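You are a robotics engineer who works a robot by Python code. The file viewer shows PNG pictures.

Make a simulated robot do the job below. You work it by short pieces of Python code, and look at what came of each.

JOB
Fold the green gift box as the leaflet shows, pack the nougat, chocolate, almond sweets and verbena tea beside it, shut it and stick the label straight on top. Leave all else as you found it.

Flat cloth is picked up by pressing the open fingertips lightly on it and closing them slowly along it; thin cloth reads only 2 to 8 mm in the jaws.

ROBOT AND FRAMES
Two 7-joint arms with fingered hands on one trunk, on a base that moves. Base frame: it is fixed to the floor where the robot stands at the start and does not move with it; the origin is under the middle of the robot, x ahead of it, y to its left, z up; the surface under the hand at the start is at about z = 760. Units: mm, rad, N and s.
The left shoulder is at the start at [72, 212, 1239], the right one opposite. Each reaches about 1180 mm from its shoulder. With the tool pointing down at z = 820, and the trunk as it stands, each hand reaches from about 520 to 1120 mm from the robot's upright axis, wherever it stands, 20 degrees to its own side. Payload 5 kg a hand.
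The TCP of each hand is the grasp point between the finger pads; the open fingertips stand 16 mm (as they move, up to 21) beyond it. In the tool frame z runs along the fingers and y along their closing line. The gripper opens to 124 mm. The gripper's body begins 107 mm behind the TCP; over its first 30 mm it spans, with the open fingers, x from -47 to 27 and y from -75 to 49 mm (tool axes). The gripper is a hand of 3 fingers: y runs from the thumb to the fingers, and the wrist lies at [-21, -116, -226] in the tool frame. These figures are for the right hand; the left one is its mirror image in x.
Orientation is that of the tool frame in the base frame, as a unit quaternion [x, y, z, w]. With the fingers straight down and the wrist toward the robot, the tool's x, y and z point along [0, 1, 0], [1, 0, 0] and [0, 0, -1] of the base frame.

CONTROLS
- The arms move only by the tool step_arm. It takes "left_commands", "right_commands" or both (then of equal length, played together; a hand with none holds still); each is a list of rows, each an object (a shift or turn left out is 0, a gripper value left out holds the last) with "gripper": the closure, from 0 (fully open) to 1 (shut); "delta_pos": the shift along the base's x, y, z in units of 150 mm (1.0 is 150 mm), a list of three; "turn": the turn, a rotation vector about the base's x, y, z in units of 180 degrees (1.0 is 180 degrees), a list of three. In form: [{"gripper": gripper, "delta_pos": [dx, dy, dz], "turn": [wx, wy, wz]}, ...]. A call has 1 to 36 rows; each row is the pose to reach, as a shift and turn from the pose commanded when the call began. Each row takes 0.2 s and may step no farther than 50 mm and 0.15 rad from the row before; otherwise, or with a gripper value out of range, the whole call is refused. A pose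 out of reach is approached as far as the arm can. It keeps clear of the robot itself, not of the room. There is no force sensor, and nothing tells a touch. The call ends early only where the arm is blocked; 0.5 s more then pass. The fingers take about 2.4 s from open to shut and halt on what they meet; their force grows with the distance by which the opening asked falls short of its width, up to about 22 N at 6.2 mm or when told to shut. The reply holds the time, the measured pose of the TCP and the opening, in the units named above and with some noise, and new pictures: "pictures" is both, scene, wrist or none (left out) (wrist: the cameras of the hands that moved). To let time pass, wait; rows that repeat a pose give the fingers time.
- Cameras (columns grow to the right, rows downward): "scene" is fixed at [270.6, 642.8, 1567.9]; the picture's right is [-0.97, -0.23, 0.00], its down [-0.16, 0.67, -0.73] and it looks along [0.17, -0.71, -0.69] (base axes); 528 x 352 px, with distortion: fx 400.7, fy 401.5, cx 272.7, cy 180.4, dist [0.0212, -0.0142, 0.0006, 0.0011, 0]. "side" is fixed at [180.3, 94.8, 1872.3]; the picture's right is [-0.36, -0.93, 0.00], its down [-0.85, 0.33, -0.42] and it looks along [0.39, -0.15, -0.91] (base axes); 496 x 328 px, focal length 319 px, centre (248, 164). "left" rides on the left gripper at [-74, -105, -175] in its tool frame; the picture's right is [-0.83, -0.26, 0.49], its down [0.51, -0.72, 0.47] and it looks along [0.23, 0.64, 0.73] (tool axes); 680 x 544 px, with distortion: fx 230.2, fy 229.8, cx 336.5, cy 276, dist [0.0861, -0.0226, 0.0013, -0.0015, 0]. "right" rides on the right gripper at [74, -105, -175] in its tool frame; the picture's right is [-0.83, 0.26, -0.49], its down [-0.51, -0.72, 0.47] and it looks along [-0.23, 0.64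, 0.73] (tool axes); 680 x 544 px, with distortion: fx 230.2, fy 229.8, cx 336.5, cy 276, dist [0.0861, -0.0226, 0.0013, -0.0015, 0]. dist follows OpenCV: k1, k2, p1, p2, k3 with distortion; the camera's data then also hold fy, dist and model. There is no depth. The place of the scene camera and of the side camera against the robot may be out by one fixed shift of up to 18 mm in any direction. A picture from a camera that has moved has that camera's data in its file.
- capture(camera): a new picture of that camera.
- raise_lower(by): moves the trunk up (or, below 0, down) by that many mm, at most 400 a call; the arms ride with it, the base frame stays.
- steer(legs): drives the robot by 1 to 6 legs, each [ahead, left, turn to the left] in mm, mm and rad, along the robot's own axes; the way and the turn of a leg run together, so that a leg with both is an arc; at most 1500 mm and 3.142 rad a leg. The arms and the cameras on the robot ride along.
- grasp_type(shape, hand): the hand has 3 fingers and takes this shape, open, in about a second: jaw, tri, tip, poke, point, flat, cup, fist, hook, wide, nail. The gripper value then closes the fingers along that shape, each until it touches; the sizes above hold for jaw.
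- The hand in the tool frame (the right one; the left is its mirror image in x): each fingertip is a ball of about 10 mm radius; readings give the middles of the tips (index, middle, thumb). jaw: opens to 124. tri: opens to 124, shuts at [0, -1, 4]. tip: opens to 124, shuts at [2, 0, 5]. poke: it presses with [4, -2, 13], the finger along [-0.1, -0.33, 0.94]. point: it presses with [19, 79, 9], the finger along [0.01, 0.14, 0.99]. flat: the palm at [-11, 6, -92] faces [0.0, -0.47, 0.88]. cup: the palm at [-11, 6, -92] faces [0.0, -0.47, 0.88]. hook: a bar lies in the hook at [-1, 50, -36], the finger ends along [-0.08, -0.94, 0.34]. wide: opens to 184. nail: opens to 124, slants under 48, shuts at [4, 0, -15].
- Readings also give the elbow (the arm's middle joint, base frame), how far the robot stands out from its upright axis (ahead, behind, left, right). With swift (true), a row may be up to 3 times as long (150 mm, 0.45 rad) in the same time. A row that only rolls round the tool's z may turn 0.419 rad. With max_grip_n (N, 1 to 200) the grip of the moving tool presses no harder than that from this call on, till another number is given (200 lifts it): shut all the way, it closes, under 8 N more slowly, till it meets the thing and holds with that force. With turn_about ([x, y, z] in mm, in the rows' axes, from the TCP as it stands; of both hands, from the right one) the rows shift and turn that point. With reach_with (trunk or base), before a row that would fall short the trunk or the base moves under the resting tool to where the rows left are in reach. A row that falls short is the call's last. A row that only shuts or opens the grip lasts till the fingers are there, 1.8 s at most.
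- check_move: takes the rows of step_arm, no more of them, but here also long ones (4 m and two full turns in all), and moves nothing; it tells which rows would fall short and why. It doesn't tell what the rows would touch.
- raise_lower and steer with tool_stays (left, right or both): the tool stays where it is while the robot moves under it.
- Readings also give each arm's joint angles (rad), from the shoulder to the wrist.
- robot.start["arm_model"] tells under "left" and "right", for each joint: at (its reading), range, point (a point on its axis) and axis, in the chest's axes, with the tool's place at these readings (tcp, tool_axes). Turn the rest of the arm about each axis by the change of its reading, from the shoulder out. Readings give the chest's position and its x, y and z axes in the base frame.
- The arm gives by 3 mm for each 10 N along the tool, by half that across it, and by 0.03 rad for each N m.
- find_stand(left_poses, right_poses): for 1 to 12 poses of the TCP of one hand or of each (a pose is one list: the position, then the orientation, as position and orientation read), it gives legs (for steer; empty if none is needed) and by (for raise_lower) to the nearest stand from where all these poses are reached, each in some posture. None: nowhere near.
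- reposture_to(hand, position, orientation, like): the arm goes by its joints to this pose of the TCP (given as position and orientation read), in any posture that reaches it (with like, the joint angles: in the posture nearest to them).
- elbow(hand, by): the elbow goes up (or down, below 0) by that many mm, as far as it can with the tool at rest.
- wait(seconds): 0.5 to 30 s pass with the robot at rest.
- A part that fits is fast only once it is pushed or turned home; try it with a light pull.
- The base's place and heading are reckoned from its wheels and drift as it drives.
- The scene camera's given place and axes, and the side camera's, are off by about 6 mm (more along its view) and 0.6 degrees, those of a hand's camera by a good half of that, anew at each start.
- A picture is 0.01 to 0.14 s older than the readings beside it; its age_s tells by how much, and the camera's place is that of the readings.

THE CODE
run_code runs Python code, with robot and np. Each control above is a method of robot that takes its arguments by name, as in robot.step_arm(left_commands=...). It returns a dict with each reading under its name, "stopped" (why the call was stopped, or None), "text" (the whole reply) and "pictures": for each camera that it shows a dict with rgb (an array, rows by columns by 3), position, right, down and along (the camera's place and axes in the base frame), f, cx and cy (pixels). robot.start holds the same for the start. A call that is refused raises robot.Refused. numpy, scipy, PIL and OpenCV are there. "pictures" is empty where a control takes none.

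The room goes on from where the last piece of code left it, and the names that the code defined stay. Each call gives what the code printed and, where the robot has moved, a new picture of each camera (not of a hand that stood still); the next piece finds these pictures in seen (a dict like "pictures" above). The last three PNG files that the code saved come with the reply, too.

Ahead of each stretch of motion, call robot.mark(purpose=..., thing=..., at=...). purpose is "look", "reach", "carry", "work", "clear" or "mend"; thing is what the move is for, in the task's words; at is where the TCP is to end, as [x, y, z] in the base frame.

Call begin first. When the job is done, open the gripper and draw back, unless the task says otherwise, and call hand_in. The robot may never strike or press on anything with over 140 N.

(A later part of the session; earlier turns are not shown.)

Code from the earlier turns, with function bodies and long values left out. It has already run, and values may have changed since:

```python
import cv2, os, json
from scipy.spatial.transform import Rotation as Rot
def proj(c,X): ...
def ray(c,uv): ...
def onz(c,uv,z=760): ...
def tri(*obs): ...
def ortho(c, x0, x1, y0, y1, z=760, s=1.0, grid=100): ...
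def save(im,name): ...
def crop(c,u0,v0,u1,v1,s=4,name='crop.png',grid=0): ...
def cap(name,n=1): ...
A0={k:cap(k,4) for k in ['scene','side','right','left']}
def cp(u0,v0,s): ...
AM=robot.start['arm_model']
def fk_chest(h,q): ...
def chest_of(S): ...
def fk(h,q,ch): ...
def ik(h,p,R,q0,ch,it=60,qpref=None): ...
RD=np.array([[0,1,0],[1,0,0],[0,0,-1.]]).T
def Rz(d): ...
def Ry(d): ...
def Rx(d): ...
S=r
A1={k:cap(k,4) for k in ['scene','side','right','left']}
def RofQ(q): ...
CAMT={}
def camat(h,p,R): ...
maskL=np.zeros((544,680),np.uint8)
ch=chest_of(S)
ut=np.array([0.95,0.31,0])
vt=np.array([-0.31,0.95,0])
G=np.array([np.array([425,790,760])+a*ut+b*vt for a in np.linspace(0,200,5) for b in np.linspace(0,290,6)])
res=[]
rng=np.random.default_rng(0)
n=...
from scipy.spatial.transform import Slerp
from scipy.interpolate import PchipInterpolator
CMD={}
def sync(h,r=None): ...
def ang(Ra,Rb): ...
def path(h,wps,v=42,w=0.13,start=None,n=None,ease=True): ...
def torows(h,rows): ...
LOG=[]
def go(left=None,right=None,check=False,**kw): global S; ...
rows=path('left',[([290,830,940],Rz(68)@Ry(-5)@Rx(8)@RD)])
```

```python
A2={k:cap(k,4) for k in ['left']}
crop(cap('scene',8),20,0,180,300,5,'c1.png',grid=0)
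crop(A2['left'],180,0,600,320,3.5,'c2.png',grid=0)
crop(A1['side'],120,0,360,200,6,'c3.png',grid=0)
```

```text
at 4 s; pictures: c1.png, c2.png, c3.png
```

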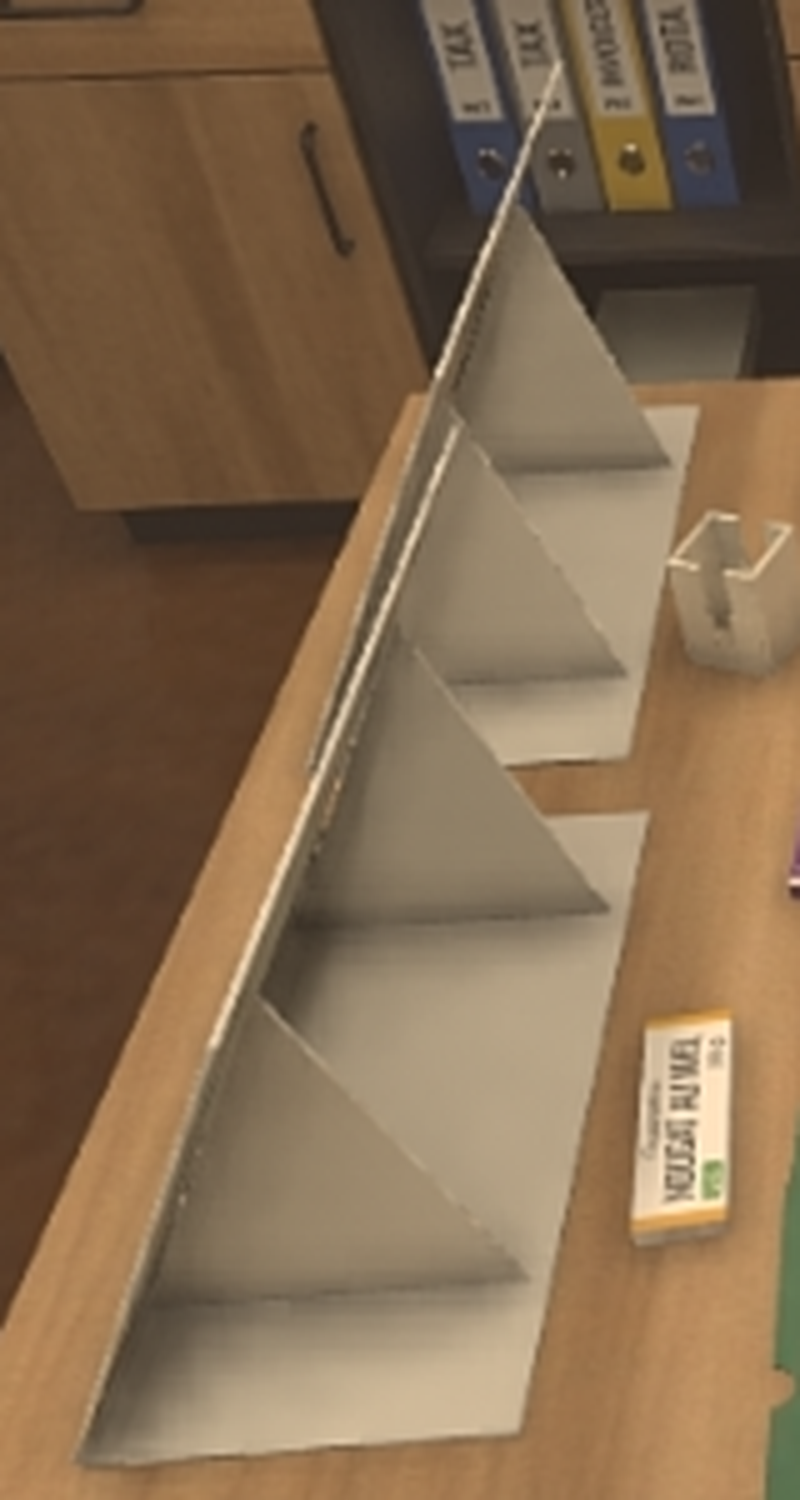

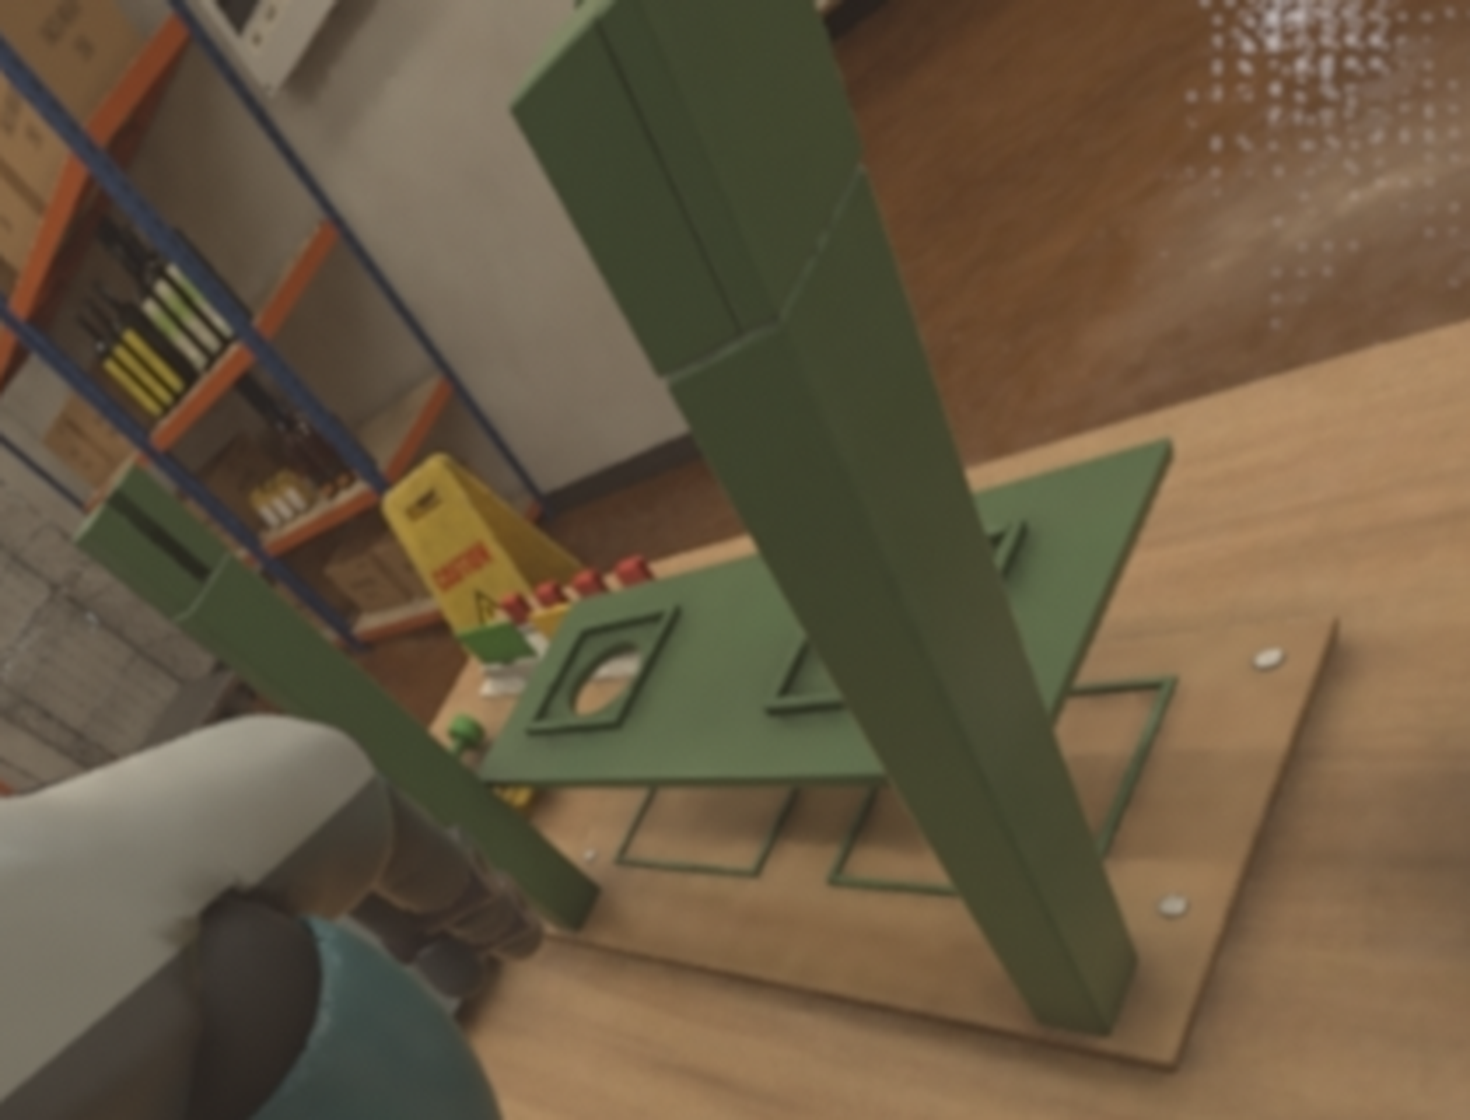

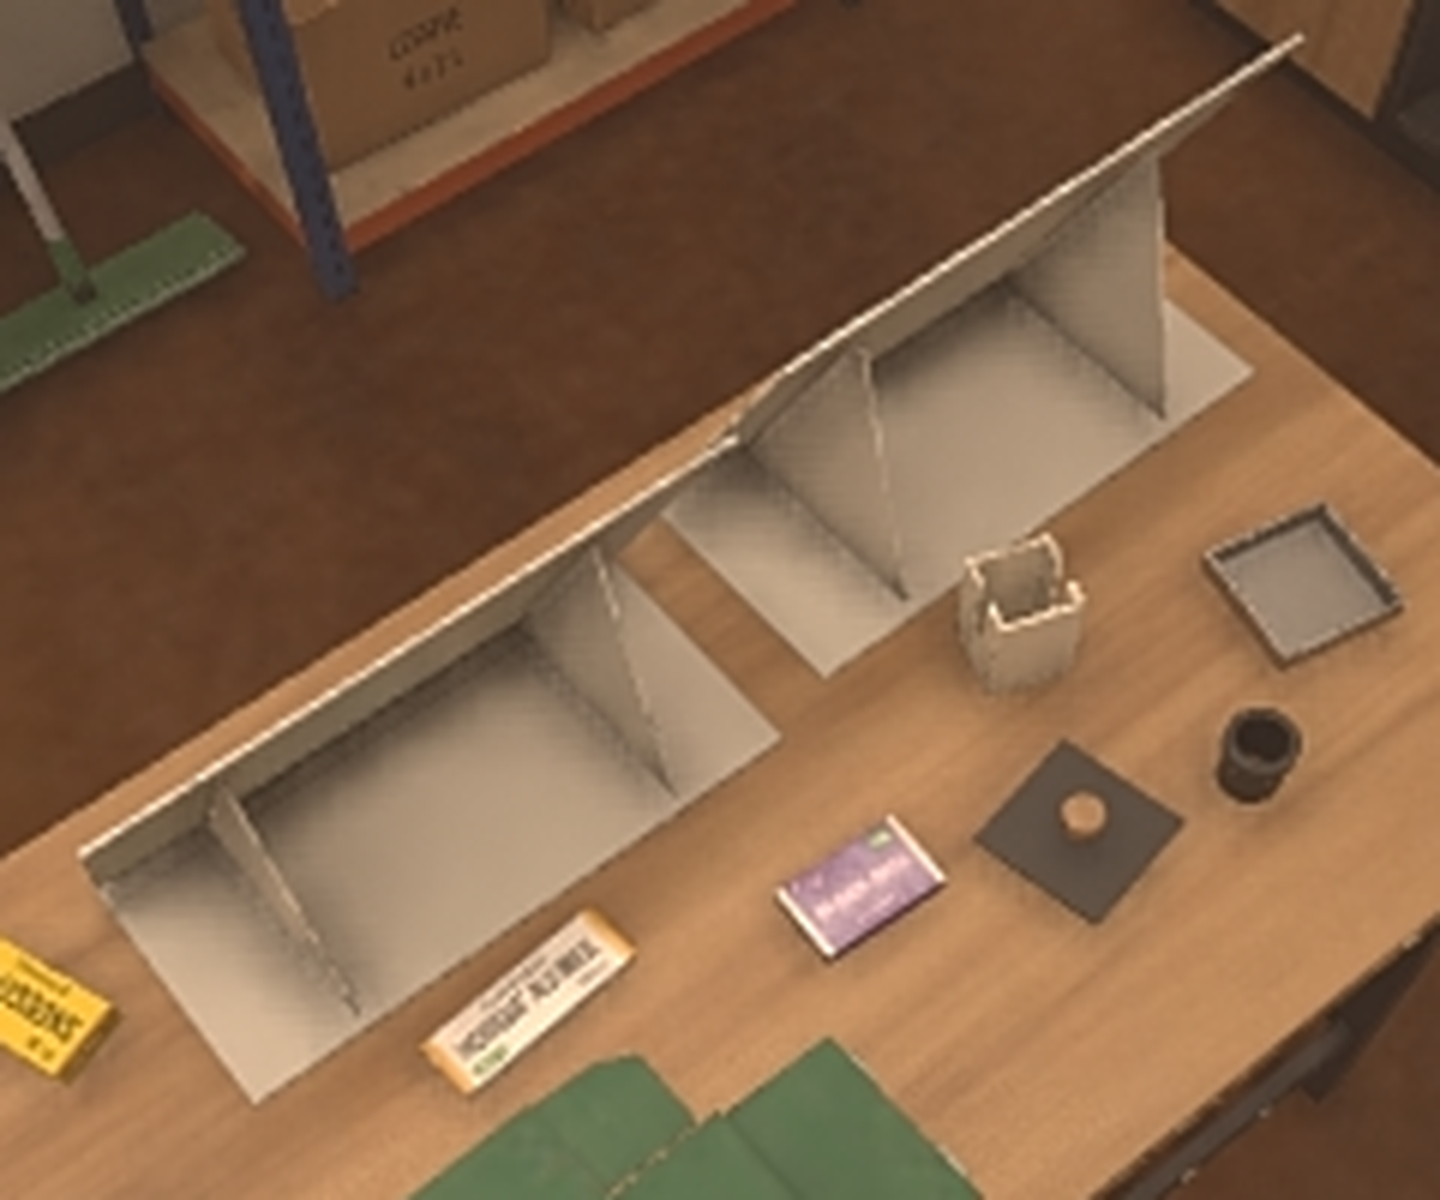

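```python
YAW=19.8; C=np.array([456.,139.,760.]); RB=Rz(YAW)
def W(u,v,z): return C+RB@np.array([u,v,z],float)
def Bf(p): return RB.T@(np.array(p,float)-C)
e1=cp(20,0,5); e2=cp(120,0,6)
E={}
for k,a,b in [('1TL',e1(214,1046),e2(80,853)),('1TR',e1(457,428),e2(738,437)),('2TL',e1(437,378),e2(737,410)),('2TR',e1(560,62),e2(1303,37)),('1BL',e1(80,1460),e2(103,895))]:
    X,res=tri((A1['scene'],a),(A1['side'],b)); E[k]=Bf(X); print(k,X,Bf(X),res)
for k,b in [('1 foot L',e2(254,1103)),('1 foot R',e2(781,737)),('2 foot L',e2(827,678)),('2 foot R',e2(1253,371)),('2BL',e2(660,512))]:
    print(k,Bf(onz(A1['side'],b,762)))
for uv in [(403,116),(300,212),(170,315),(0,217),(100,160)]: print('table',Bf(onz(A1['side'],uv,760)))
print('robot',Bf([-210.7,-106.4,760]))
```

```text
1TL [ 748.6  251.4 1029.6] [313.4   6.6 269.6] [6.1, 6.1]
1TR [ 878.  -151.1 1034.1] [ 298.8 -415.9  274.1] [8.4, 8.4]
2TL [ 876.  -148.7 1062.3] [ 297.8 -413.   302.3] [11.0, 11.0]
2TR [1050.5 -596.2 1037.5] [ 310.3 -893.1  277.5] [10.9, 10.9]
1BL [891.4 293.6 765. ] [462.   -2.1   5. ] [8.7, 8.7]
1 foot L [267.6   7.3   2. ]
1 foot R [ 254.3 -416.3    2. ]
2 foot L [ 269.6 -471.9    2. ]
2 foot R [ 265.4 -897.5    2. ]
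2BL [ 455.9 -475.9    2. ]
table [-137.4 -916.3    0. ]
table [-148.8 -304.8    0. ]
table [-117.8  241.3    0. ]
table [540.3 516.9   0. ]
table [505.8 132.7   0. ]
robot [-710.4   -5.1    0. ]
at 4 s; pictures: none, as the robot has not moved
```

```python
maskR=np.zeros((544,680),np.uint8)
cv2.fillPoly(maskR,[np.array([(680,252),(560,222),(420,198),(385,212),(338,262),(352,310),(292,412),(305,432),(350,412),(385,385),(445,340),(490,390),(590,455),(630,520),(680,544)])],1)
def face(v0,v1): return np.array([[W(460-155*t,v,272*t) for v in np.linspace(v0,v1,7)] for t in np.linspace(0.05,0.95,5)])
F1=face(-10,-410);F2=face(-485,-885)
nF=RB@np.array([0.869,0,0.495])
def quality(c,F,mask):
    if (c['position']-F[0,0])@nF<30: return 0,0
    uv=proj(c,F); ok=~np.isnan(uv).any(-1); uv=np.nan_to_num(uv,nan=-5)
    ok&=(uv[...,0]>2)&(uv[...,0]<677)&(uv[...,1]>2)&(uv[...,1]<541)
    ok&=mask[np.clip(uv[...,1],0,543).astype(int),np.clip(uv[...,0],0,679).astype(int)]==0
    a=np.linalg.norm(np.diff(uv,axis=0),axis=-1).mean()/70; b=np.linalg.norm(np.diff(uv,axis=1),axis=-1).mean()/67
    return ok.mean(),min(a,b)
HP=np.array([[9,71,4],[-16,72,5],[0,-72,2],[0,75,-55],[0,-58,-55],[0,40,-115],[-21,-116,-226],[74,-105,-175]],float)
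rg=np.array(AM['right']['range'])
for du in [0,120,220]:
    chs=(ch[0]+RB@np.array([du,0,0]),ch[1]); out=[]
    for i in range(25000):
        q=np.array([rng.uniform(1.4,2.5),rng.uniform(-0.3,0.6),rng.uniform(-1,1),rng.uniform(0.25,0.8),rng.uniform(-1.5,1.5),rng.uniform(-1.9,0),rng.uniform(-2.5,2.5)])
        p,R,pts,_=fk('right',q,chs)
        wb=Bf(pts[5])
        if wb[2]<380 or wb[0]<200+du: continue
        hp=(HP@R.T+p-C)@RB
        d=(hp[:,0]-460)*0.869+hp[:,2]*0.495
        if ((d<45)&(hp[:,2]<325)).any(): continue
        c=camat('right',p,R); q1=quality(c,F1,maskR); q2=quality(c,F2,maskR)
        out.append((min(q1[0],q2[0])**3*min(q1[1],q2[1]),q1,q2,q,Bf(p),Bf(c['position']),R))
    out.sort(key=lambda a:-a[0])
    print('du',du,len(out))
    for o in out[:4]: print(np.round([o[1],o[2]],2).tolist(),np.round(o[3],2).tolist(),o[4],o[5],Rot.from_matrix(RB.T@o[6]@RD.T).as_euler('ZYX',degrees=True))
    for j in (1,2):
        o=max(out,key=lambda a:a[j][0]**4*a[j][1]); print(' single',j,np.round([o[1],o[2]],2).tolist(),np.round(o[3],2).tolist(),o[4],o[5],Rot.from_matrix(RB.T@o[6]@RD.T).as_euler('ZYX',degrees=True))
```

```text
du 0 6275
[[0.97, 0.32], [1.0, 0.34]] [1.95, -0.19, 0.28, 0.26, -1.01, -1.25, -2.06] [ 395.9 -263.6  366.9] [ 234.3 -182.4  482.4] [107.7  84.8 -20.8]
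[[1.0, 0.26], [1.0, 0.33]] [2.21, -0.12, 0.67, 0.36, -1.03, -1.23, -2.47] [ 405.8 -343.8  614.1] [ 220.  -309.5  716. ] [ 73.7  76.2 -65.6]
[[0.8, 1.19], [0.97, 0.5]] [1.95, 0.14, -0.85, 0.35, 0.21, -1.14, -2.06] [ 425.3 -398.8  361. ] [ 250.  -337.4  468.7] [ 77.5  81.8 -56.1]
[[1.0, 0.3], [0.91, 0.38]] [2.17, 0.11, 0.41, 0.32, -0.39, -1.27, -2.46] [ 402.8 -452.8  541. ] [ 217.3 -460.1  648.8] [ 84.3  55.6 -55.2]
 single 1 [[0.83, 1.25], [0.63, 0.25]] [1.74, -0.0, -0.28, 0.56, -0.19, -0.9, 0.67] [ 454.9 -181.8  274.4] [326.7 -72.2 407.1] [-22.3 -20.5   6.3]
 single 2 [[0.51, 0.19], [0.89, 0.94]] [2.12, 0.14, -0.86, 0.3, 1.08, -1.62, -0.08] [ 272.8 -181.1  384.4] [ 240.2 -149.1  594.2] [16.5 23.4 10.4]
du 120 6797
[[0.71, 1.39], [0.71, 1.22]] [1.86, 0.46, -0.96, 0.73, 0.84, -1.33, -1.67] [ 458.8 -451.3  272. ] [ 300.2 -422.4  413.8] [ 79.7  46.8 -36.3]
[[0.94, 0.48], [0.94, 0.77]] [1.97, 0.31, -0.35, 0.44, 0.4, -1.67, -1.96] [ 411.6 -483.4  344.5] [ 292.2 -473.8  522.7] [ 93.1  40.5 -16.5]
[[0.89, 0.81], [0.94, 0.51]] [1.98, -0.14, 0.82, 0.51, -1.16, -1.48, -2.25] [ 447.8 -394.2  363.9] [ 321.8 -332.6  526.5] [103.2  62.6 -12.6]
[[0.77, 1.36], [0.83, 0.73]] [1.93, 0.2, -0.87, 0.44, 0.5, -1.46, -2.29] [ 486.4 -389.5  298.2] [ 361.9 -357.4  470.1] [145.4  64.6   9. ]
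 single 1 [[0.94, 1.02], [0.06, 1.65]] [1.91, 0.19, -0.0, 0.37, 0.52, -1.3, -1.19] [ 484.5 -324.2  294.5] [ 330.1 -336.8  443.2] [ 51.4  -1.  -14.3]
 single 2 [[0.0, 0.04], [0.91, 0.89]] [1.92, 0.35, -0.74, 0.3, 0.14, -0.98, -0.7] [ 467.4 -618.4  299.8] [ 346.4 -453.   364. ] [ 11.2  20.3 -58.1]
du 220 7207
[[0.91, 0.7], [0.89, 0.49]] [1.92, 0.08, -0.63, 0.59, 0.2, -1.71, -2.44] [ 571.2 -283.1  379.3] [ 456.3 -251.5  557.8] [167.8  62.5  24.7]
[[0.97, 0.41], [0.94, 0.48]] [2.27, -0.02, 0.46, 0.26, -0.71, -1.62, -2.36] [ 547.9 -356.9  566.8] [ 409.7 -334.8  729.6] [113.6  60.1 -16.1]
[[0.91, 0.48], [0.89, 0.85]] [2.22, 0.06, 0.57, 0.41, -0.53, -1.65, -1.59] [ 511.8 -410.9  539.7] [ 367.7 -372.   694. ] [ 60.1  26.7 -27.5]
[[1.0, 0.34], [1.0, 0.33]] [2.14, 0.0, -0.94, 0.39, 0.64, -1.9, -1.27] [ 465.8 -208.3  444.5] [ 380.4 -114.8  617.8] [ 75.4  55.4 -11.8]
 single 1 [[0.97, 0.93], [0.0, 0.8]] [1.79, 0.09, 0.77, 0.63, 0.15, -1.79, -1.38] [ 482.5 -324.1  261.6] [ 364.2 -418.3  413.9] [ 62.2 -12.1   3.8]
 single 2 [[0.0, 0.18], [1.0, 0.64]] [1.95, 0.2, -0.59, 0.28, -0.34, -1.41, -1.3] [ 507.8 -568.8  380.9] [ 412.9 -386.2  441.9] [ -5.4  64.2 -90.6]
at 4 s; pictures: none, as the robot has not moved
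```

```python
from scipy.optimize import minimize
def quality(c,F,mask):
    if (c['position']-F[0,0])@nF<30: return 0,0
    uv=proj(c,F); ok=~np.isnan(uv).any(-1); uv=np.nan_to_num(uv,nan=-5)
    ok&=(uv[...,0]>2)&(uv[...,0]<677)&(uv[...,1]>2)&(uv[...,1]<541)
    ok&=mask[np.clip(uv[...,1],0,543).astype(int),np.clip(uv[...,0],0,679).astype(int)]==0
    J=np.stack([np.diff(uv,axis=0)[:,:-1]/70,np.diff(uv,axis=1)[:-1]/67],-1)
    sv=np.linalg.svd(J,compute_uv=False)[...,1]
    o4=ok[1:,1:]&ok[:-1,1:]&ok[1:,:-1]&ok[:-1,:-1]
    return ok.mean(),(np.minimum(sv,0.7)*o4).mean()
def evalq(q,chs,which):
    p,R,pts,_=fk('right',q,chs)
    hp=(HP@R.T+p-C)@RB
    d=(hp[:,0]-460)*0.869+hp[:,2]*0.495
    if ((d<55)&(hp[:,2]<335)).any(): return -1,None
    c=camat('right',p,R); qs=[quality(c,F,maskR) for F in which]
    return min(a**3*b for a,b in qs),(qs,Bf(p),Bf(c['position']),Rot.from_matrix(RB.T@R@RD.T).as_euler('ZYX',degrees=True),p,R)
lo=np.array([1.2,-0.3,-1.2,0.35,-1.8,-1.9,-2.6]);hi=np.array([2.5,0.7,1.2,1.2,1.8,0,2.6])
BEST={}
for du in [120,200]:
  chs=(ch[0]+RB@np.array([du,0,0]),ch[1])
  for nm,which in [('both',(F1,F2)),('1',(F1,)),('2',(F2,))]:
    Q=rng.uniform(lo,hi,(3000,7)); sc_=np.array([evalq(q,chs,which)[0] for q in Q])
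    for it in range(14):
        top=Q[np.argsort(-sc_)[:20]]; Q=np.clip(np.r_[top,np.repeat(top,15,0)+rng.normal(0,0.25*0.87**it,(300,7))],lo,hi); sc_=np.array([evalq(q,chs,which)[0] for q in Q])
    q=Q[np.argmax(sc_)]; s,o=evalq(q,chs,which); BEST[du,nm]=(q,o)
    print(du,nm,np.round(o[0],2).tolist(),np.round(q,2).tolist(),o[1],o[2],o[3])
```

```text
120 both [[1.0, 0.27], [1.0, 0.27]] [2.28, 0.24, -1.14, 0.35, 0.89, -1.32, -2.55] [ 522.4 -398.1  584.1] [ 355.1 -404.8  718.4] [130.2  75.2 -22. ]
120 1 [[1.0, 0.44]] [1.89, -0.15, 0.22, 0.4, -0.51, -1.36, -2.48] [ 521.4 -221.1  313.6] [ 377.7 -222.1  473. ] [137.4  66.2  -8.8]
120 2 [[1.0, 0.47]] [1.97, 0.25, 0.35, 0.39, -1.12, -1.9, 1.24] [ 286.2 -621.   355.9] [ 420.9 -548.8  506.7] [-110.7   -4.3   -9.7]
200 both [[0.97, 0.35], [1.0, 0.33]] [2.2, 0.24, -1.2, 0.4, 0.87, -1.45, -2.53] [ 582.8 -395.5  494.9] [ 443.9 -385.7  658.3] [158.6  68.6   9.8]
200 1 [[1.0, 0.47]] [2.05, -0.14, 0.44, 0.35, -0.53, -1.54, -1.15] [ 518.7 -207.6  373.5] [ 398.8 -142.7  539.3] [ 51.4  29.9 -22.9]
200 2 [[1.0, 0.43]] [1.69, 0.09, 0.48, 1.05, -1.33, -1.9, 0.83] [ 301.3 -605.1  356.2] [ 427.6 -513.1  503.4] [-105.    -6.7   -8.9]
at 4 s; pictures: none, as the robot has not moved
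```

```python
chs=(ch[0]+RB@np.array([125,0,0]),ch[1])
for lam in [0.02,0.08,0.15]:
    def f(q):
        s,o=evalq(q,chs,(F1,))
        if o is None: return -9
        q2=quality(camat('right',o[4],o[5]),F2,maskR)
        return s+0.3*q2[1]-lam*ang(o[5],CMD['right'][1])
    Q=rng.uniform(lo,hi,(2000,7)); sc_=np.array([f(q) for q in Q])
    for it in range(14):
        top=Q[np.argsort(-sc_)[:20]]; Q=np.clip(np.r_[top,np.repeat(top,12,0)+rng.normal(0,0.25*0.87**it,(240,7))],lo,hi); sc_=np.array([f(q) for q in Q])
    q=Q[np.argmax(sc_)]; s,o=evalq(q,chs,(F1,)); BEST[lam]=(q,o)
    print(lam,np.round(o[0],2).tolist(),np.round(quality(camat('right',o[4],o[5]),F2,maskR),2).tolist(),np.round(q,2).tolist(),o[1],o[2],o[3],ang(o[5],CMD['right'][1]))
```

```text
0.02 [[1.0, 0.43]] [0.34, 0.03] [2.14, -0.14, 0.66, 0.35, -0.67, -1.33, -1.17] [ 493.6 -228.   459.2] [ 335.7 -168.1  591.7] [ 46.   17.5 -32.9] 1.0958519187469864
0.08 [[1.0, 0.4]] [1.0, 0.13] [2.17, 0.09, -1.09, 0.58, 0.67, -1.42, 0.46] [ 477.3 -126.6  483. ] [380.9  -2.  628.8] [ -8.2  -3.7 -13. ] 0.2743850742876305
0.15 [[1.0, 0.38]] [0.86, 0.11] [2.17, -0.22, 0.65, 0.43, -0.86, -1.39, -0.05] [ 475.4 -160.   511.7] [381.4 -51.5 671.3] [-5.   0.1 -9.4] 0.1818532865498356
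at 4 s; pictures: none, as the robot has not moved
```

```python
def RBt(yaw=0,pit=0,rol=0): return RB@Rz(yaw)@Ry(pit)@Rx(rol)@RD
L=path('left',[(W(-100,250,160),RBt(-40))])
Rr=path('right',[(W(90,-105,340),RBt(-3,-2,-6)),(W(355,-130,440),RBt(-6,-4,-12))])
print(len(L),len(Rr))
r=go(left=L,right=Rr,check=True)
```

```text
13 14
every row is in reach
left fingertips at the last pose, as now bent (base frame): [[339.0, 308.0, 917.0], [349.0, 331.0, 916.0], [208.0, 366.0, 919.0]]
right fingertips at the last pose, as now bent (base frame): [[901.0, 161.0, 1200.0], [907.0, 137.0, 1204.0], [764.0, 118.0, 1194.0]]
at 4 s; pictures: scene, side
```

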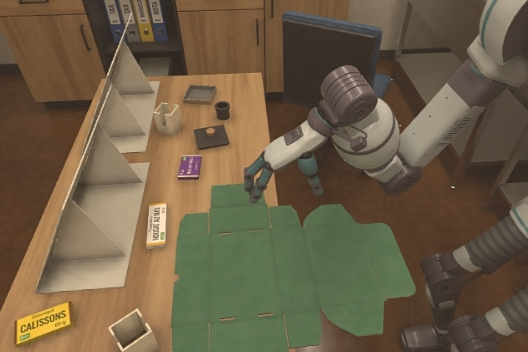

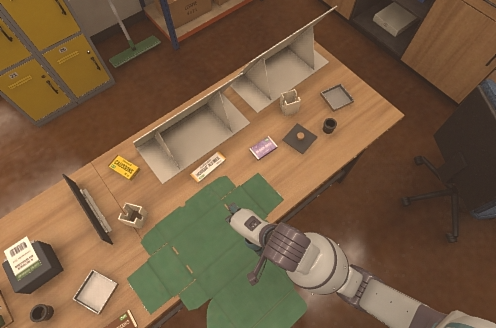

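```python
robot.mark(purpose="look",thing="leaflet",at=W(480,-130,440).tolist())
r=go(left=L,right=Rr)
A3={k:cap(k,3) for k in ['left','right']}
print(r['robot x, y, heading'],r['chest position'],r['chest axes'])
if not r['stopped']:
    r=robot.steer(legs=[[125,0,0.005]]); S=r; print(r['text']); sync('left');sync('right')
```

```text
left at [275.6, 341.5, 921.8] err [-1.6  1.2  1.8] rot err 0.004 open 123.8 q [0.756, 0.768, -0.124, 2.196, 1.045, -1.52, -0.065]
right at [832.7, 136.0, 1202.6] err [-1.3 -0.9  2.6] rot err 0.003 open 123.8 q [2.037, 0.112, -0.873, 0.698, 0.483, -1.442, 0.412]
[-210.8, -106.4, 0.338] [-158.1, -85.0, 1247.1] [[0.8393, 0.2944, -0.4571], [-0.331, 0.9436, 0.0], [0.4313, 0.1513, 0.8894]]
time: 10.3
left_position: [390.0, 385.3, 921.8]
left_orientation: [0.819, 0.573, 0.002, 0.001]
left_opening: 123.8
left_shape: jaw
left_fingertips: [[-8.0, 70.3, 3.6], [16.4, 72.0, 4.4], [0.5, -72.6, 1.7]]
left_joint angles: [0.756, 0.768, -0.124, 2.196, 1.045, -1.52, -0.065]
left_elbow: [-80.4, 517.9, 915.5]
right_position: [949.5, 183.2, 1202.8]
right_orientation: [0.613, 0.782, -0.037, 0.104]
right_opening: 123.8
right_shape: jaw
right_fingertips: [[8.1, 70.8, 3.8], [-16.0, 71.6, 4.9], [0.4, -72.4, 1.5]]
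right_joint angles: [2.037, 0.11, -0.873, 0.695, 0.483, -1.44, 0.412]
right_elbow: [506.5, -101.3, 1259.3]
trunk travel left (down, up): [-433.0, 130.0]
robot x, y, heading: [-90.4, -60.5, 0.35]
stands out: [1153.0, 260.0, 636.0, 332.0]
chest position: [-40.3, -43.5, 1249.0]
chest axes: [[0.8375, 0.2999, -0.4568], [-0.3372, 0.9414, 0.0], [0.4301, 0.154, 0.8895]]
at 10 s; pictures: scene, right, left, side
```

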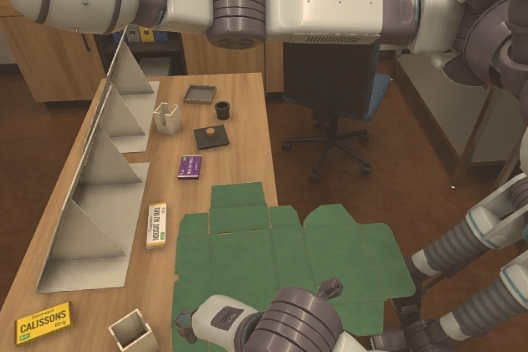

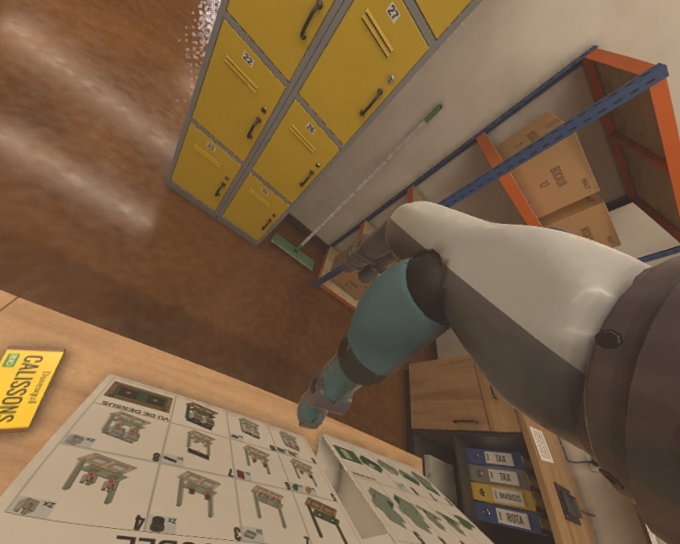

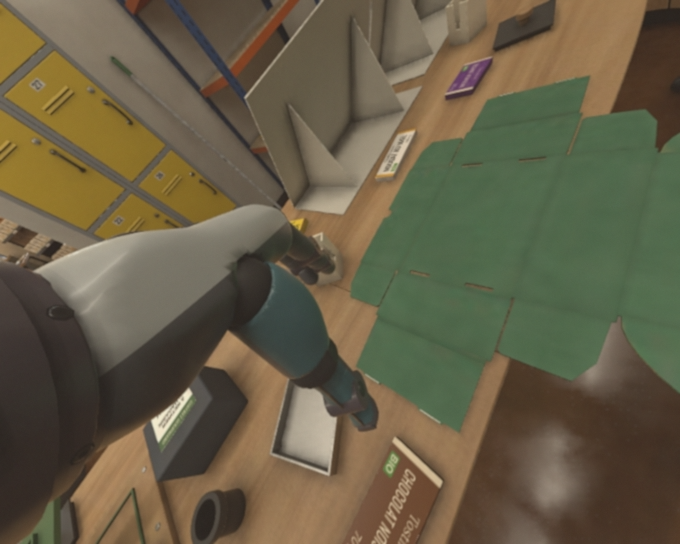

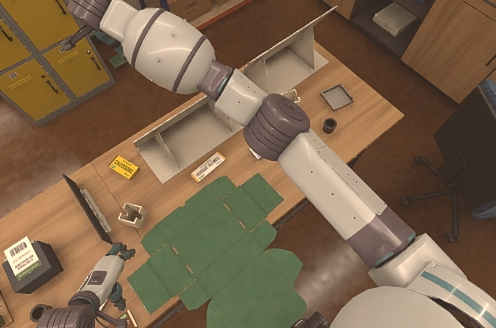

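```python
A4={k:cap(k,3) for k in ['left','right','scene','side']}
chs=chest_of(S)
def quality(c,F,mask,capv=0.9):
    if (c['position']-F[0,0])@nF<30: return 0,0
    uv=proj(c,F); ok=~np.isnan(uv).any(-1); uv=np.nan_to_num(uv,nan=-5)
    ok&=(uv[...,0]>8)&(uv[...,0]<671)&(uv[...,1]>8)&(uv[...,1]<535)
    ok&=mask[np.clip(uv[...,1],0,543).astype(int),np.clip(uv[...,0],0,679).astype(int)]==0
    J=np.stack([np.diff(uv,axis=0)[:,:-1]/70,np.diff(uv,axis=1)[:-1]/67],-1)
    sv=np.linalg.svd(J,compute_uv=False)[...,1]
    o4=ok[1:,1:]&ok[:-1,1:]&ok[1:,:-1]&ok[:-1,:-1]
    return ok.mean(),(np.minimum(sv,capv)*o4).mean()
lo=np.array([1.2,-0.3,-1.2,0.3,-1.8,-1.95,-2.6]);hi=np.array([2.5,0.9,1.2,1.2,1.8,0,2.6])
for lam in [0.0,0.05,0.12]:
    def f(q):
        s,o=evalq(q,chs,(F2,))
        if o is None: return -9
        return s-lam*ang(o[5],CMD['right'][1])
    Q=rng.uniform(lo,hi,(4000,7)); sc_=np.array([f(q) for q in Q])
    for it in range(18):
        top=Q[np.argsort(-sc_)[:20]]; Q=np.clip(np.r_[top,np.repeat(top,12,0)+rng.normal(0,0.25*0.87**it,(240,7))],lo,hi); sc_=np.array([f(q) for q in Q])
    q=Q[np.argmax(sc_)]; s,o=evalq(q,chs,(F2,)); BEST[lam]=(q,o)
    print(lam,np.round(o[0],2).tolist(),np.round(q,2).tolist(),o[1],o[2],o[3],ang(o[5],CMD['right'][1]))
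def faceimg(c,v0,v1,s=3):
    ts=np.linspace(1.08,-0.05,int(353*s)); vs=np.linspace(v1,v0,int(abs(v1-v0)*s))
    T,V=np.meshgrid(ts,vs,indexing='ij')
    X=C+np.stack([460-155*T,V,272*T],-1)@RB.T
    uv=np.nan_to_num(proj(c,X),nan=-10).astype(np.float32)
    return cv2.remap(c['rgb'],uv[...,0],uv[...,1],cv2.INTER_CUBIC)
save(faceimg(A4['right'],-440,-930,2),'c1.png')
```

```text
0.0 [[1.0, 0.6]] [2.03, 0.14, 1.07, 0.54, -1.77, -1.94, 1.38] [ 244.7 -613.5  349.4] [ 384.7 -604.4  511.9] [-130.1    2.3   -9.9] 2.1750467475725017
0.05 [[1.0, 0.49]] [2.11, 0.51, -1.17, 0.3, 0.57, -1.95, 1.36] [ 277.8 -636.3  354.8] [ 411.4 -580.6  513.3] [-106.3    4.6  -14.1] 1.7630346913271722
0.12 [[1.0, 0.39]] [2.15, 0.19, 0.8, 0.3, -1.01, -1.08, -0.38] [ 469.5 -564.8  454.5] [ 378.5 -415.1  578.6] [ -8.2  -3.6 -23.3] 0.20553987997363588
at 10 s; pictures: c1.png
```

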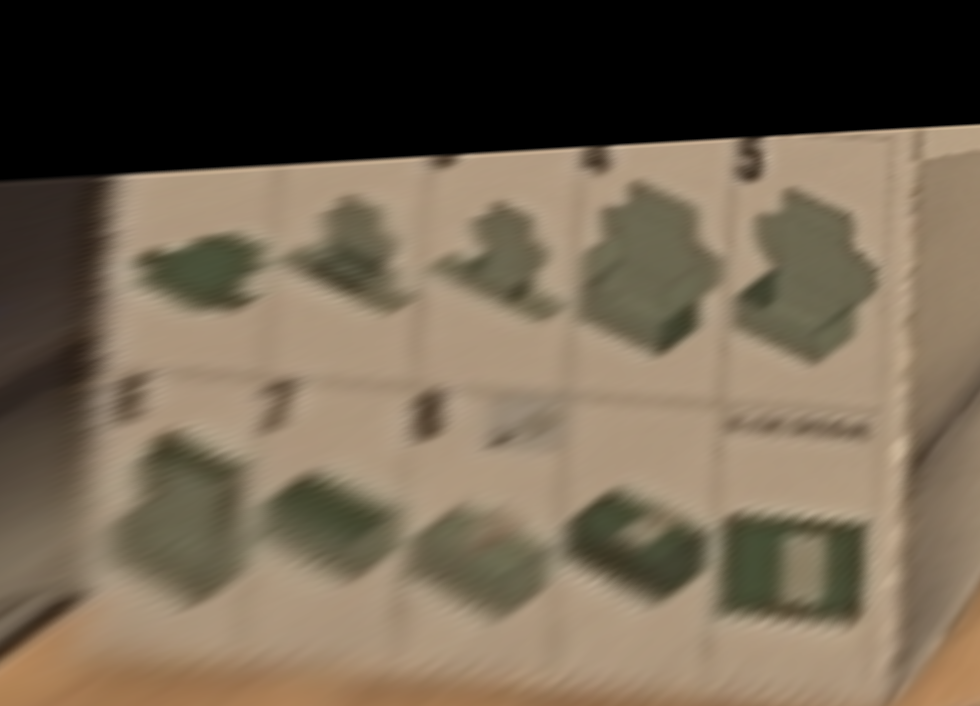

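```python
Rr=path('right',[(W(380,-420,420),RBt(-65,0,-12)),(W(250,-616,355),RBt(-126,2,-10))],w=0.14)
r=go(right=Rr,check=True)
if 'every row is in reach' in r['text']:
    robot.mark(purpose="look",thing="leaflet",at=W(250,-616,355).tolist())
    r=go(right=Rr)
    A5={k:cap(k,6) for k in ['right']}
    save(faceimg(A5['right'],-440,-930,3),'c1.png')
```

```text
every row is in reach
right fingertips at the last pose, as now bent (base frame): [[888.0, -427.0, 1107.0], [864.0, -421.0, 1110.0], [920.0, -287.0, 1115.0]]
right at [899.8, -357.0, 1115.6] err [-0.1 -1.1  0.6] rot err 0.004 open 123.8 q [2.292, 0.611, -2.005, 0.553, 1.435, -2.011, 1.923]
at 14 s; pictures: scene, right, side, c1.png
```

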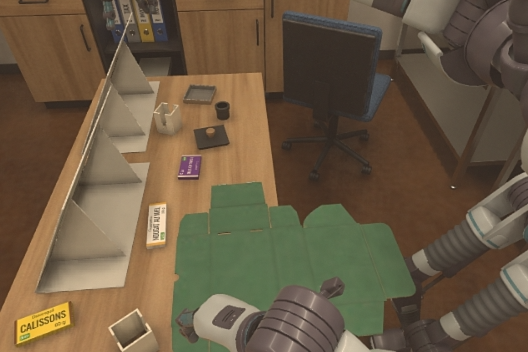

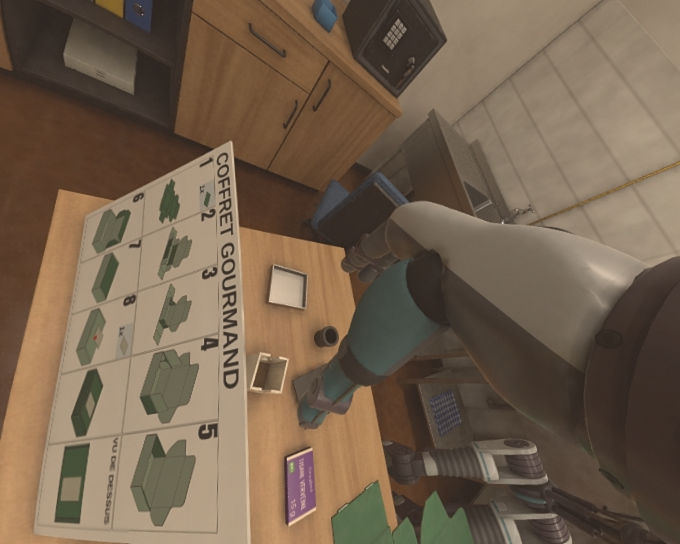

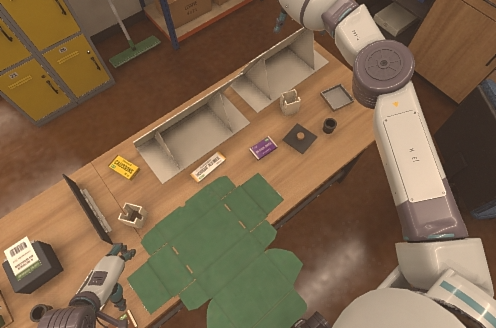

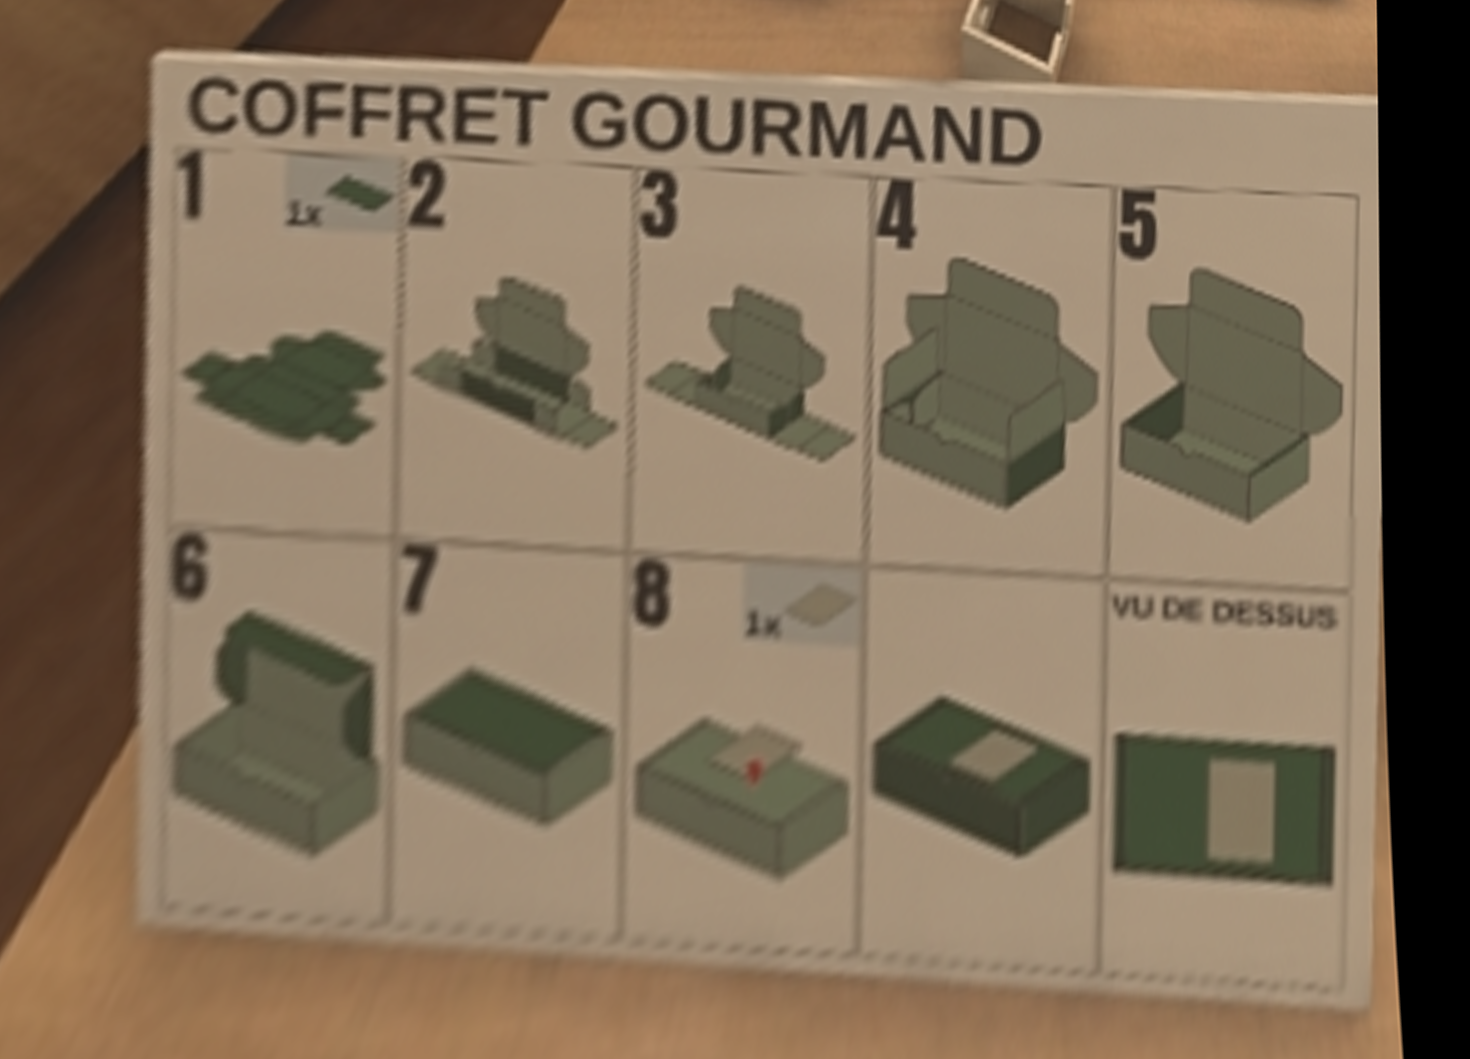

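```python
A5={k:cap(k,12) for k in ['right']}
c=A5['right']
def fi_px(a,b,v0=-440,v1=-930,s=3):
    t=1.08+(-1.13)*b/(int(353*s)-1); v=v1+(v0-v1)*a/(int(abs(v1-v0)*s)-1)
    return C+RB@np.array([460-155*t,v,272*t])
src=np.array([[175,147],[1358,196],[1343,993],[163,908]],np.float32)
Hh=cv2.getPerspectiveTransform(np.array([[0,0],[400,0],[400,250],[0,250]],np.float32),src)
def panel(x0,y0,x1,y1,s):
    xs=np.arange(x0,x1,1/s);ys=np.arange(y0,y1,1/s);X,Y=np.meshgrid(xs,ys)
    ab=cv2.perspectiveTransform(np.stack([X,Y],-1).astype(np.float32),Hh).astype(float)
    t=1.08-1.13*ab[...,1]/1058; v=-930+490*ab[...,0]/1469
    Xw=C+np.stack([460-155*t,v,272*t],-1)@RB.T
    uv=proj(c,Xw).astype(np.float32); im=cv2.remap(c['rgb'],uv[...,0],uv[...,1],cv2.INTER_LANCZOS4).astype(float)
    return np.clip((im-40)*1.7,0,255).astype(np.uint8)
save(panel(160,10,400,125,6),'c1.png');save(panel(0,130,240,250,6),'c2.png');save(panel(240,130,400,250,8),'c3.png')
```

```text
at 14 s; pictures: c1.png, c2.png, c3.png
```

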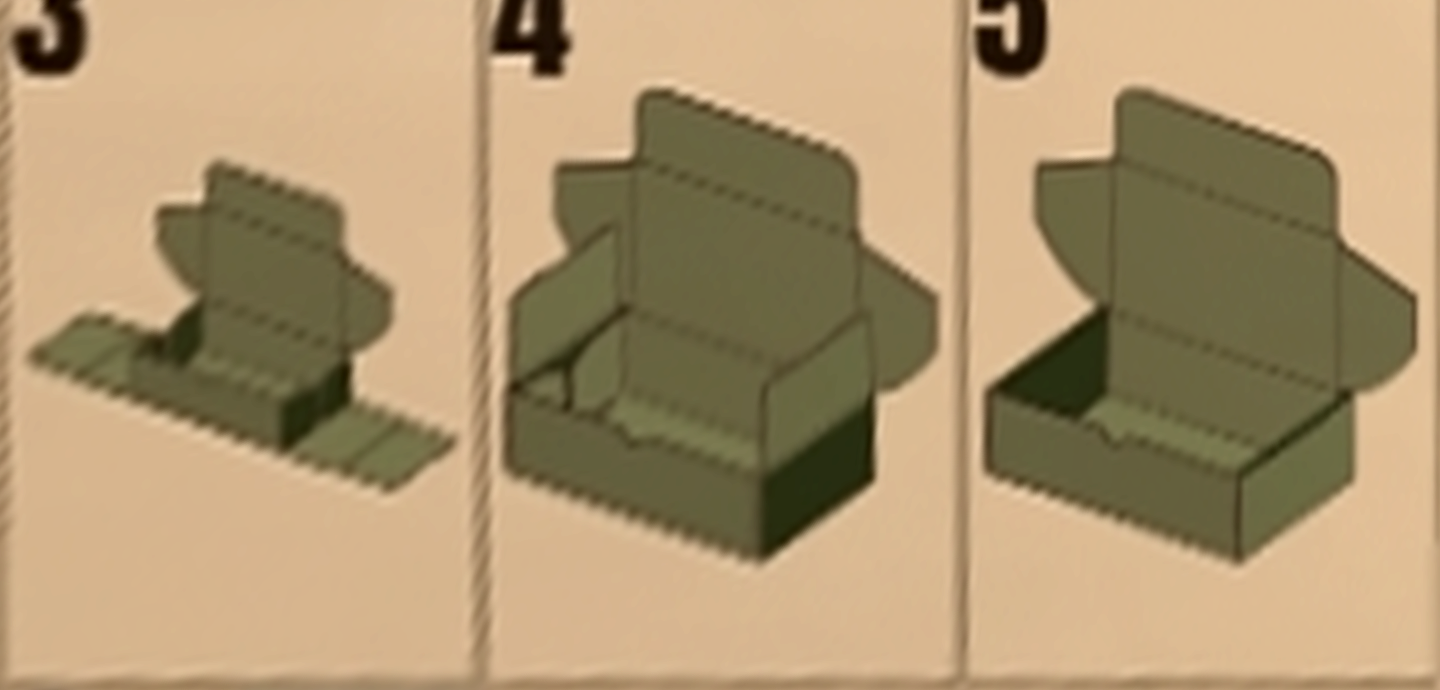

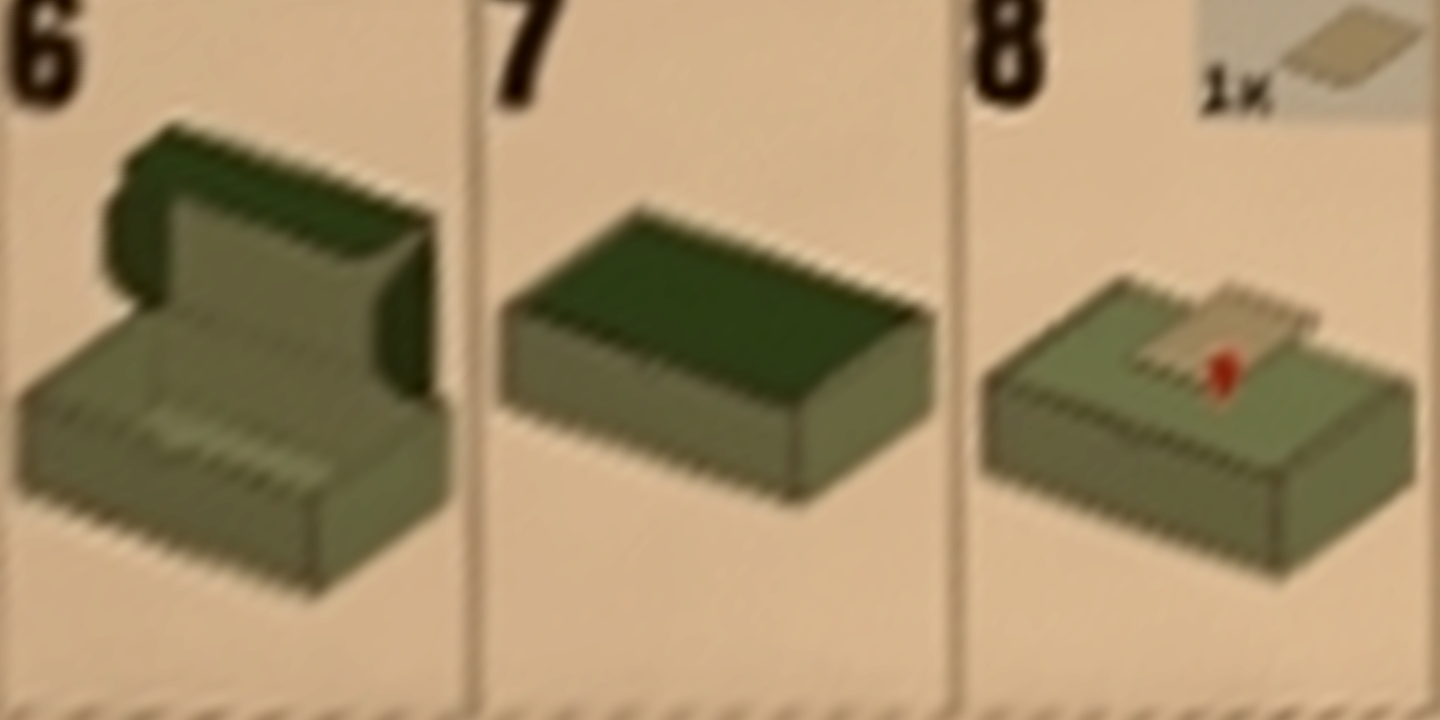

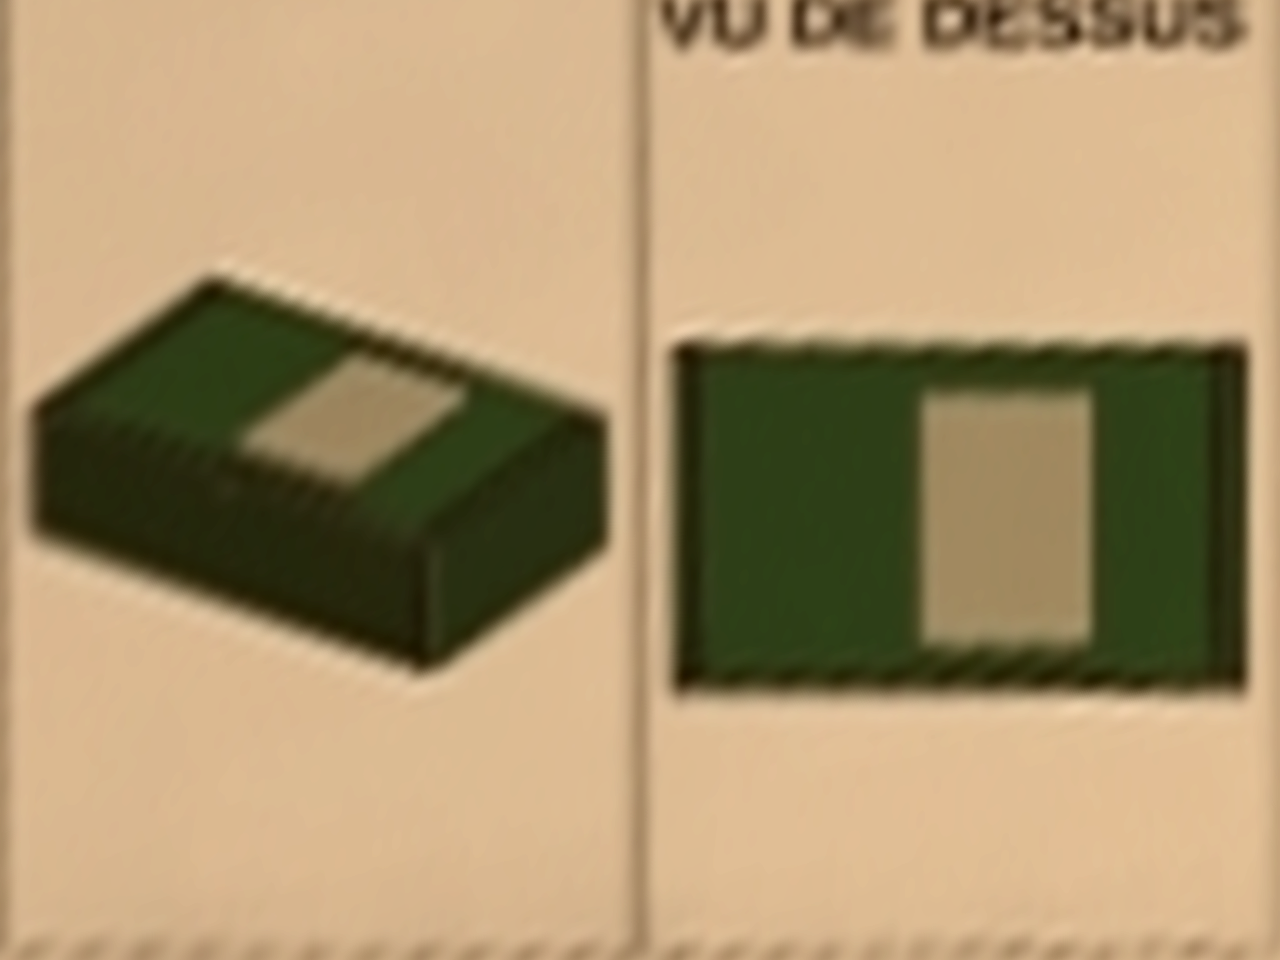

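```python
def orthoB(c,u0,u1,v0,v1,z=2,s=2.0,grid=50,enh=False):
    us=np.arange(u1,u0,-1/s); vs=np.arange(v1,v0,-1/s)
    U,V=np.meshgrid(us,vs,indexing='ij')
    uv=proj(c,C+np.stack([U,V,np.full_like(U,z)],-1)@RB.T); uv=np.nan_to_num(uv,nan=-10).astype(np.float32)
    im=np.ascontiguousarray(cv2.remap(c['rgb'],uv[...,0],uv[...,1],cv2.INTER_CUBIC))
    if enh: im=np.clip((im.astype(float)-45)*2.2,0,255).astype(np.uint8)
    if grid:
        ov=im.copy()
        for x in range(int(np.ceil(u0/grid))*grid,int(u1)+1,grid):
            r=int(round((u1-x)*s)); cv2.line(ov,(0,r),(im.shape[1],r),(0,255,255),1)
            for a in (im,ov): cv2.putText(a,str(x),(2,r-2),0,0.45,(255,255,255),1)
        for y in range(int(np.ceil(v0/grid))*grid,int(v1)+1,grid):
            q=int(round((v1-y)*s)); cv2.line(ov,(q,0),(q,im.shape[0]),(0,255,255),1)
            for a in (im,ov): cv2.putText(a,str(y),(q+2,12),0,0.45,(255,255,255),1)
        im=cv2.addWeighted(im,0.8,ov,0.2,0)
    return im
save(orthoB(cap('side',8),-420,200,-320,320,enh=True),'c1.png')
save(orthoB(A1['right'],-420,200,-320,320,enh=True),'c2.png')
save(orthoB(A4['left'],-420,200,-320,320,enh=True),'c3.png')
```

```text
at 14 s; pictures: c1.png, c2.png, c3.png
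```

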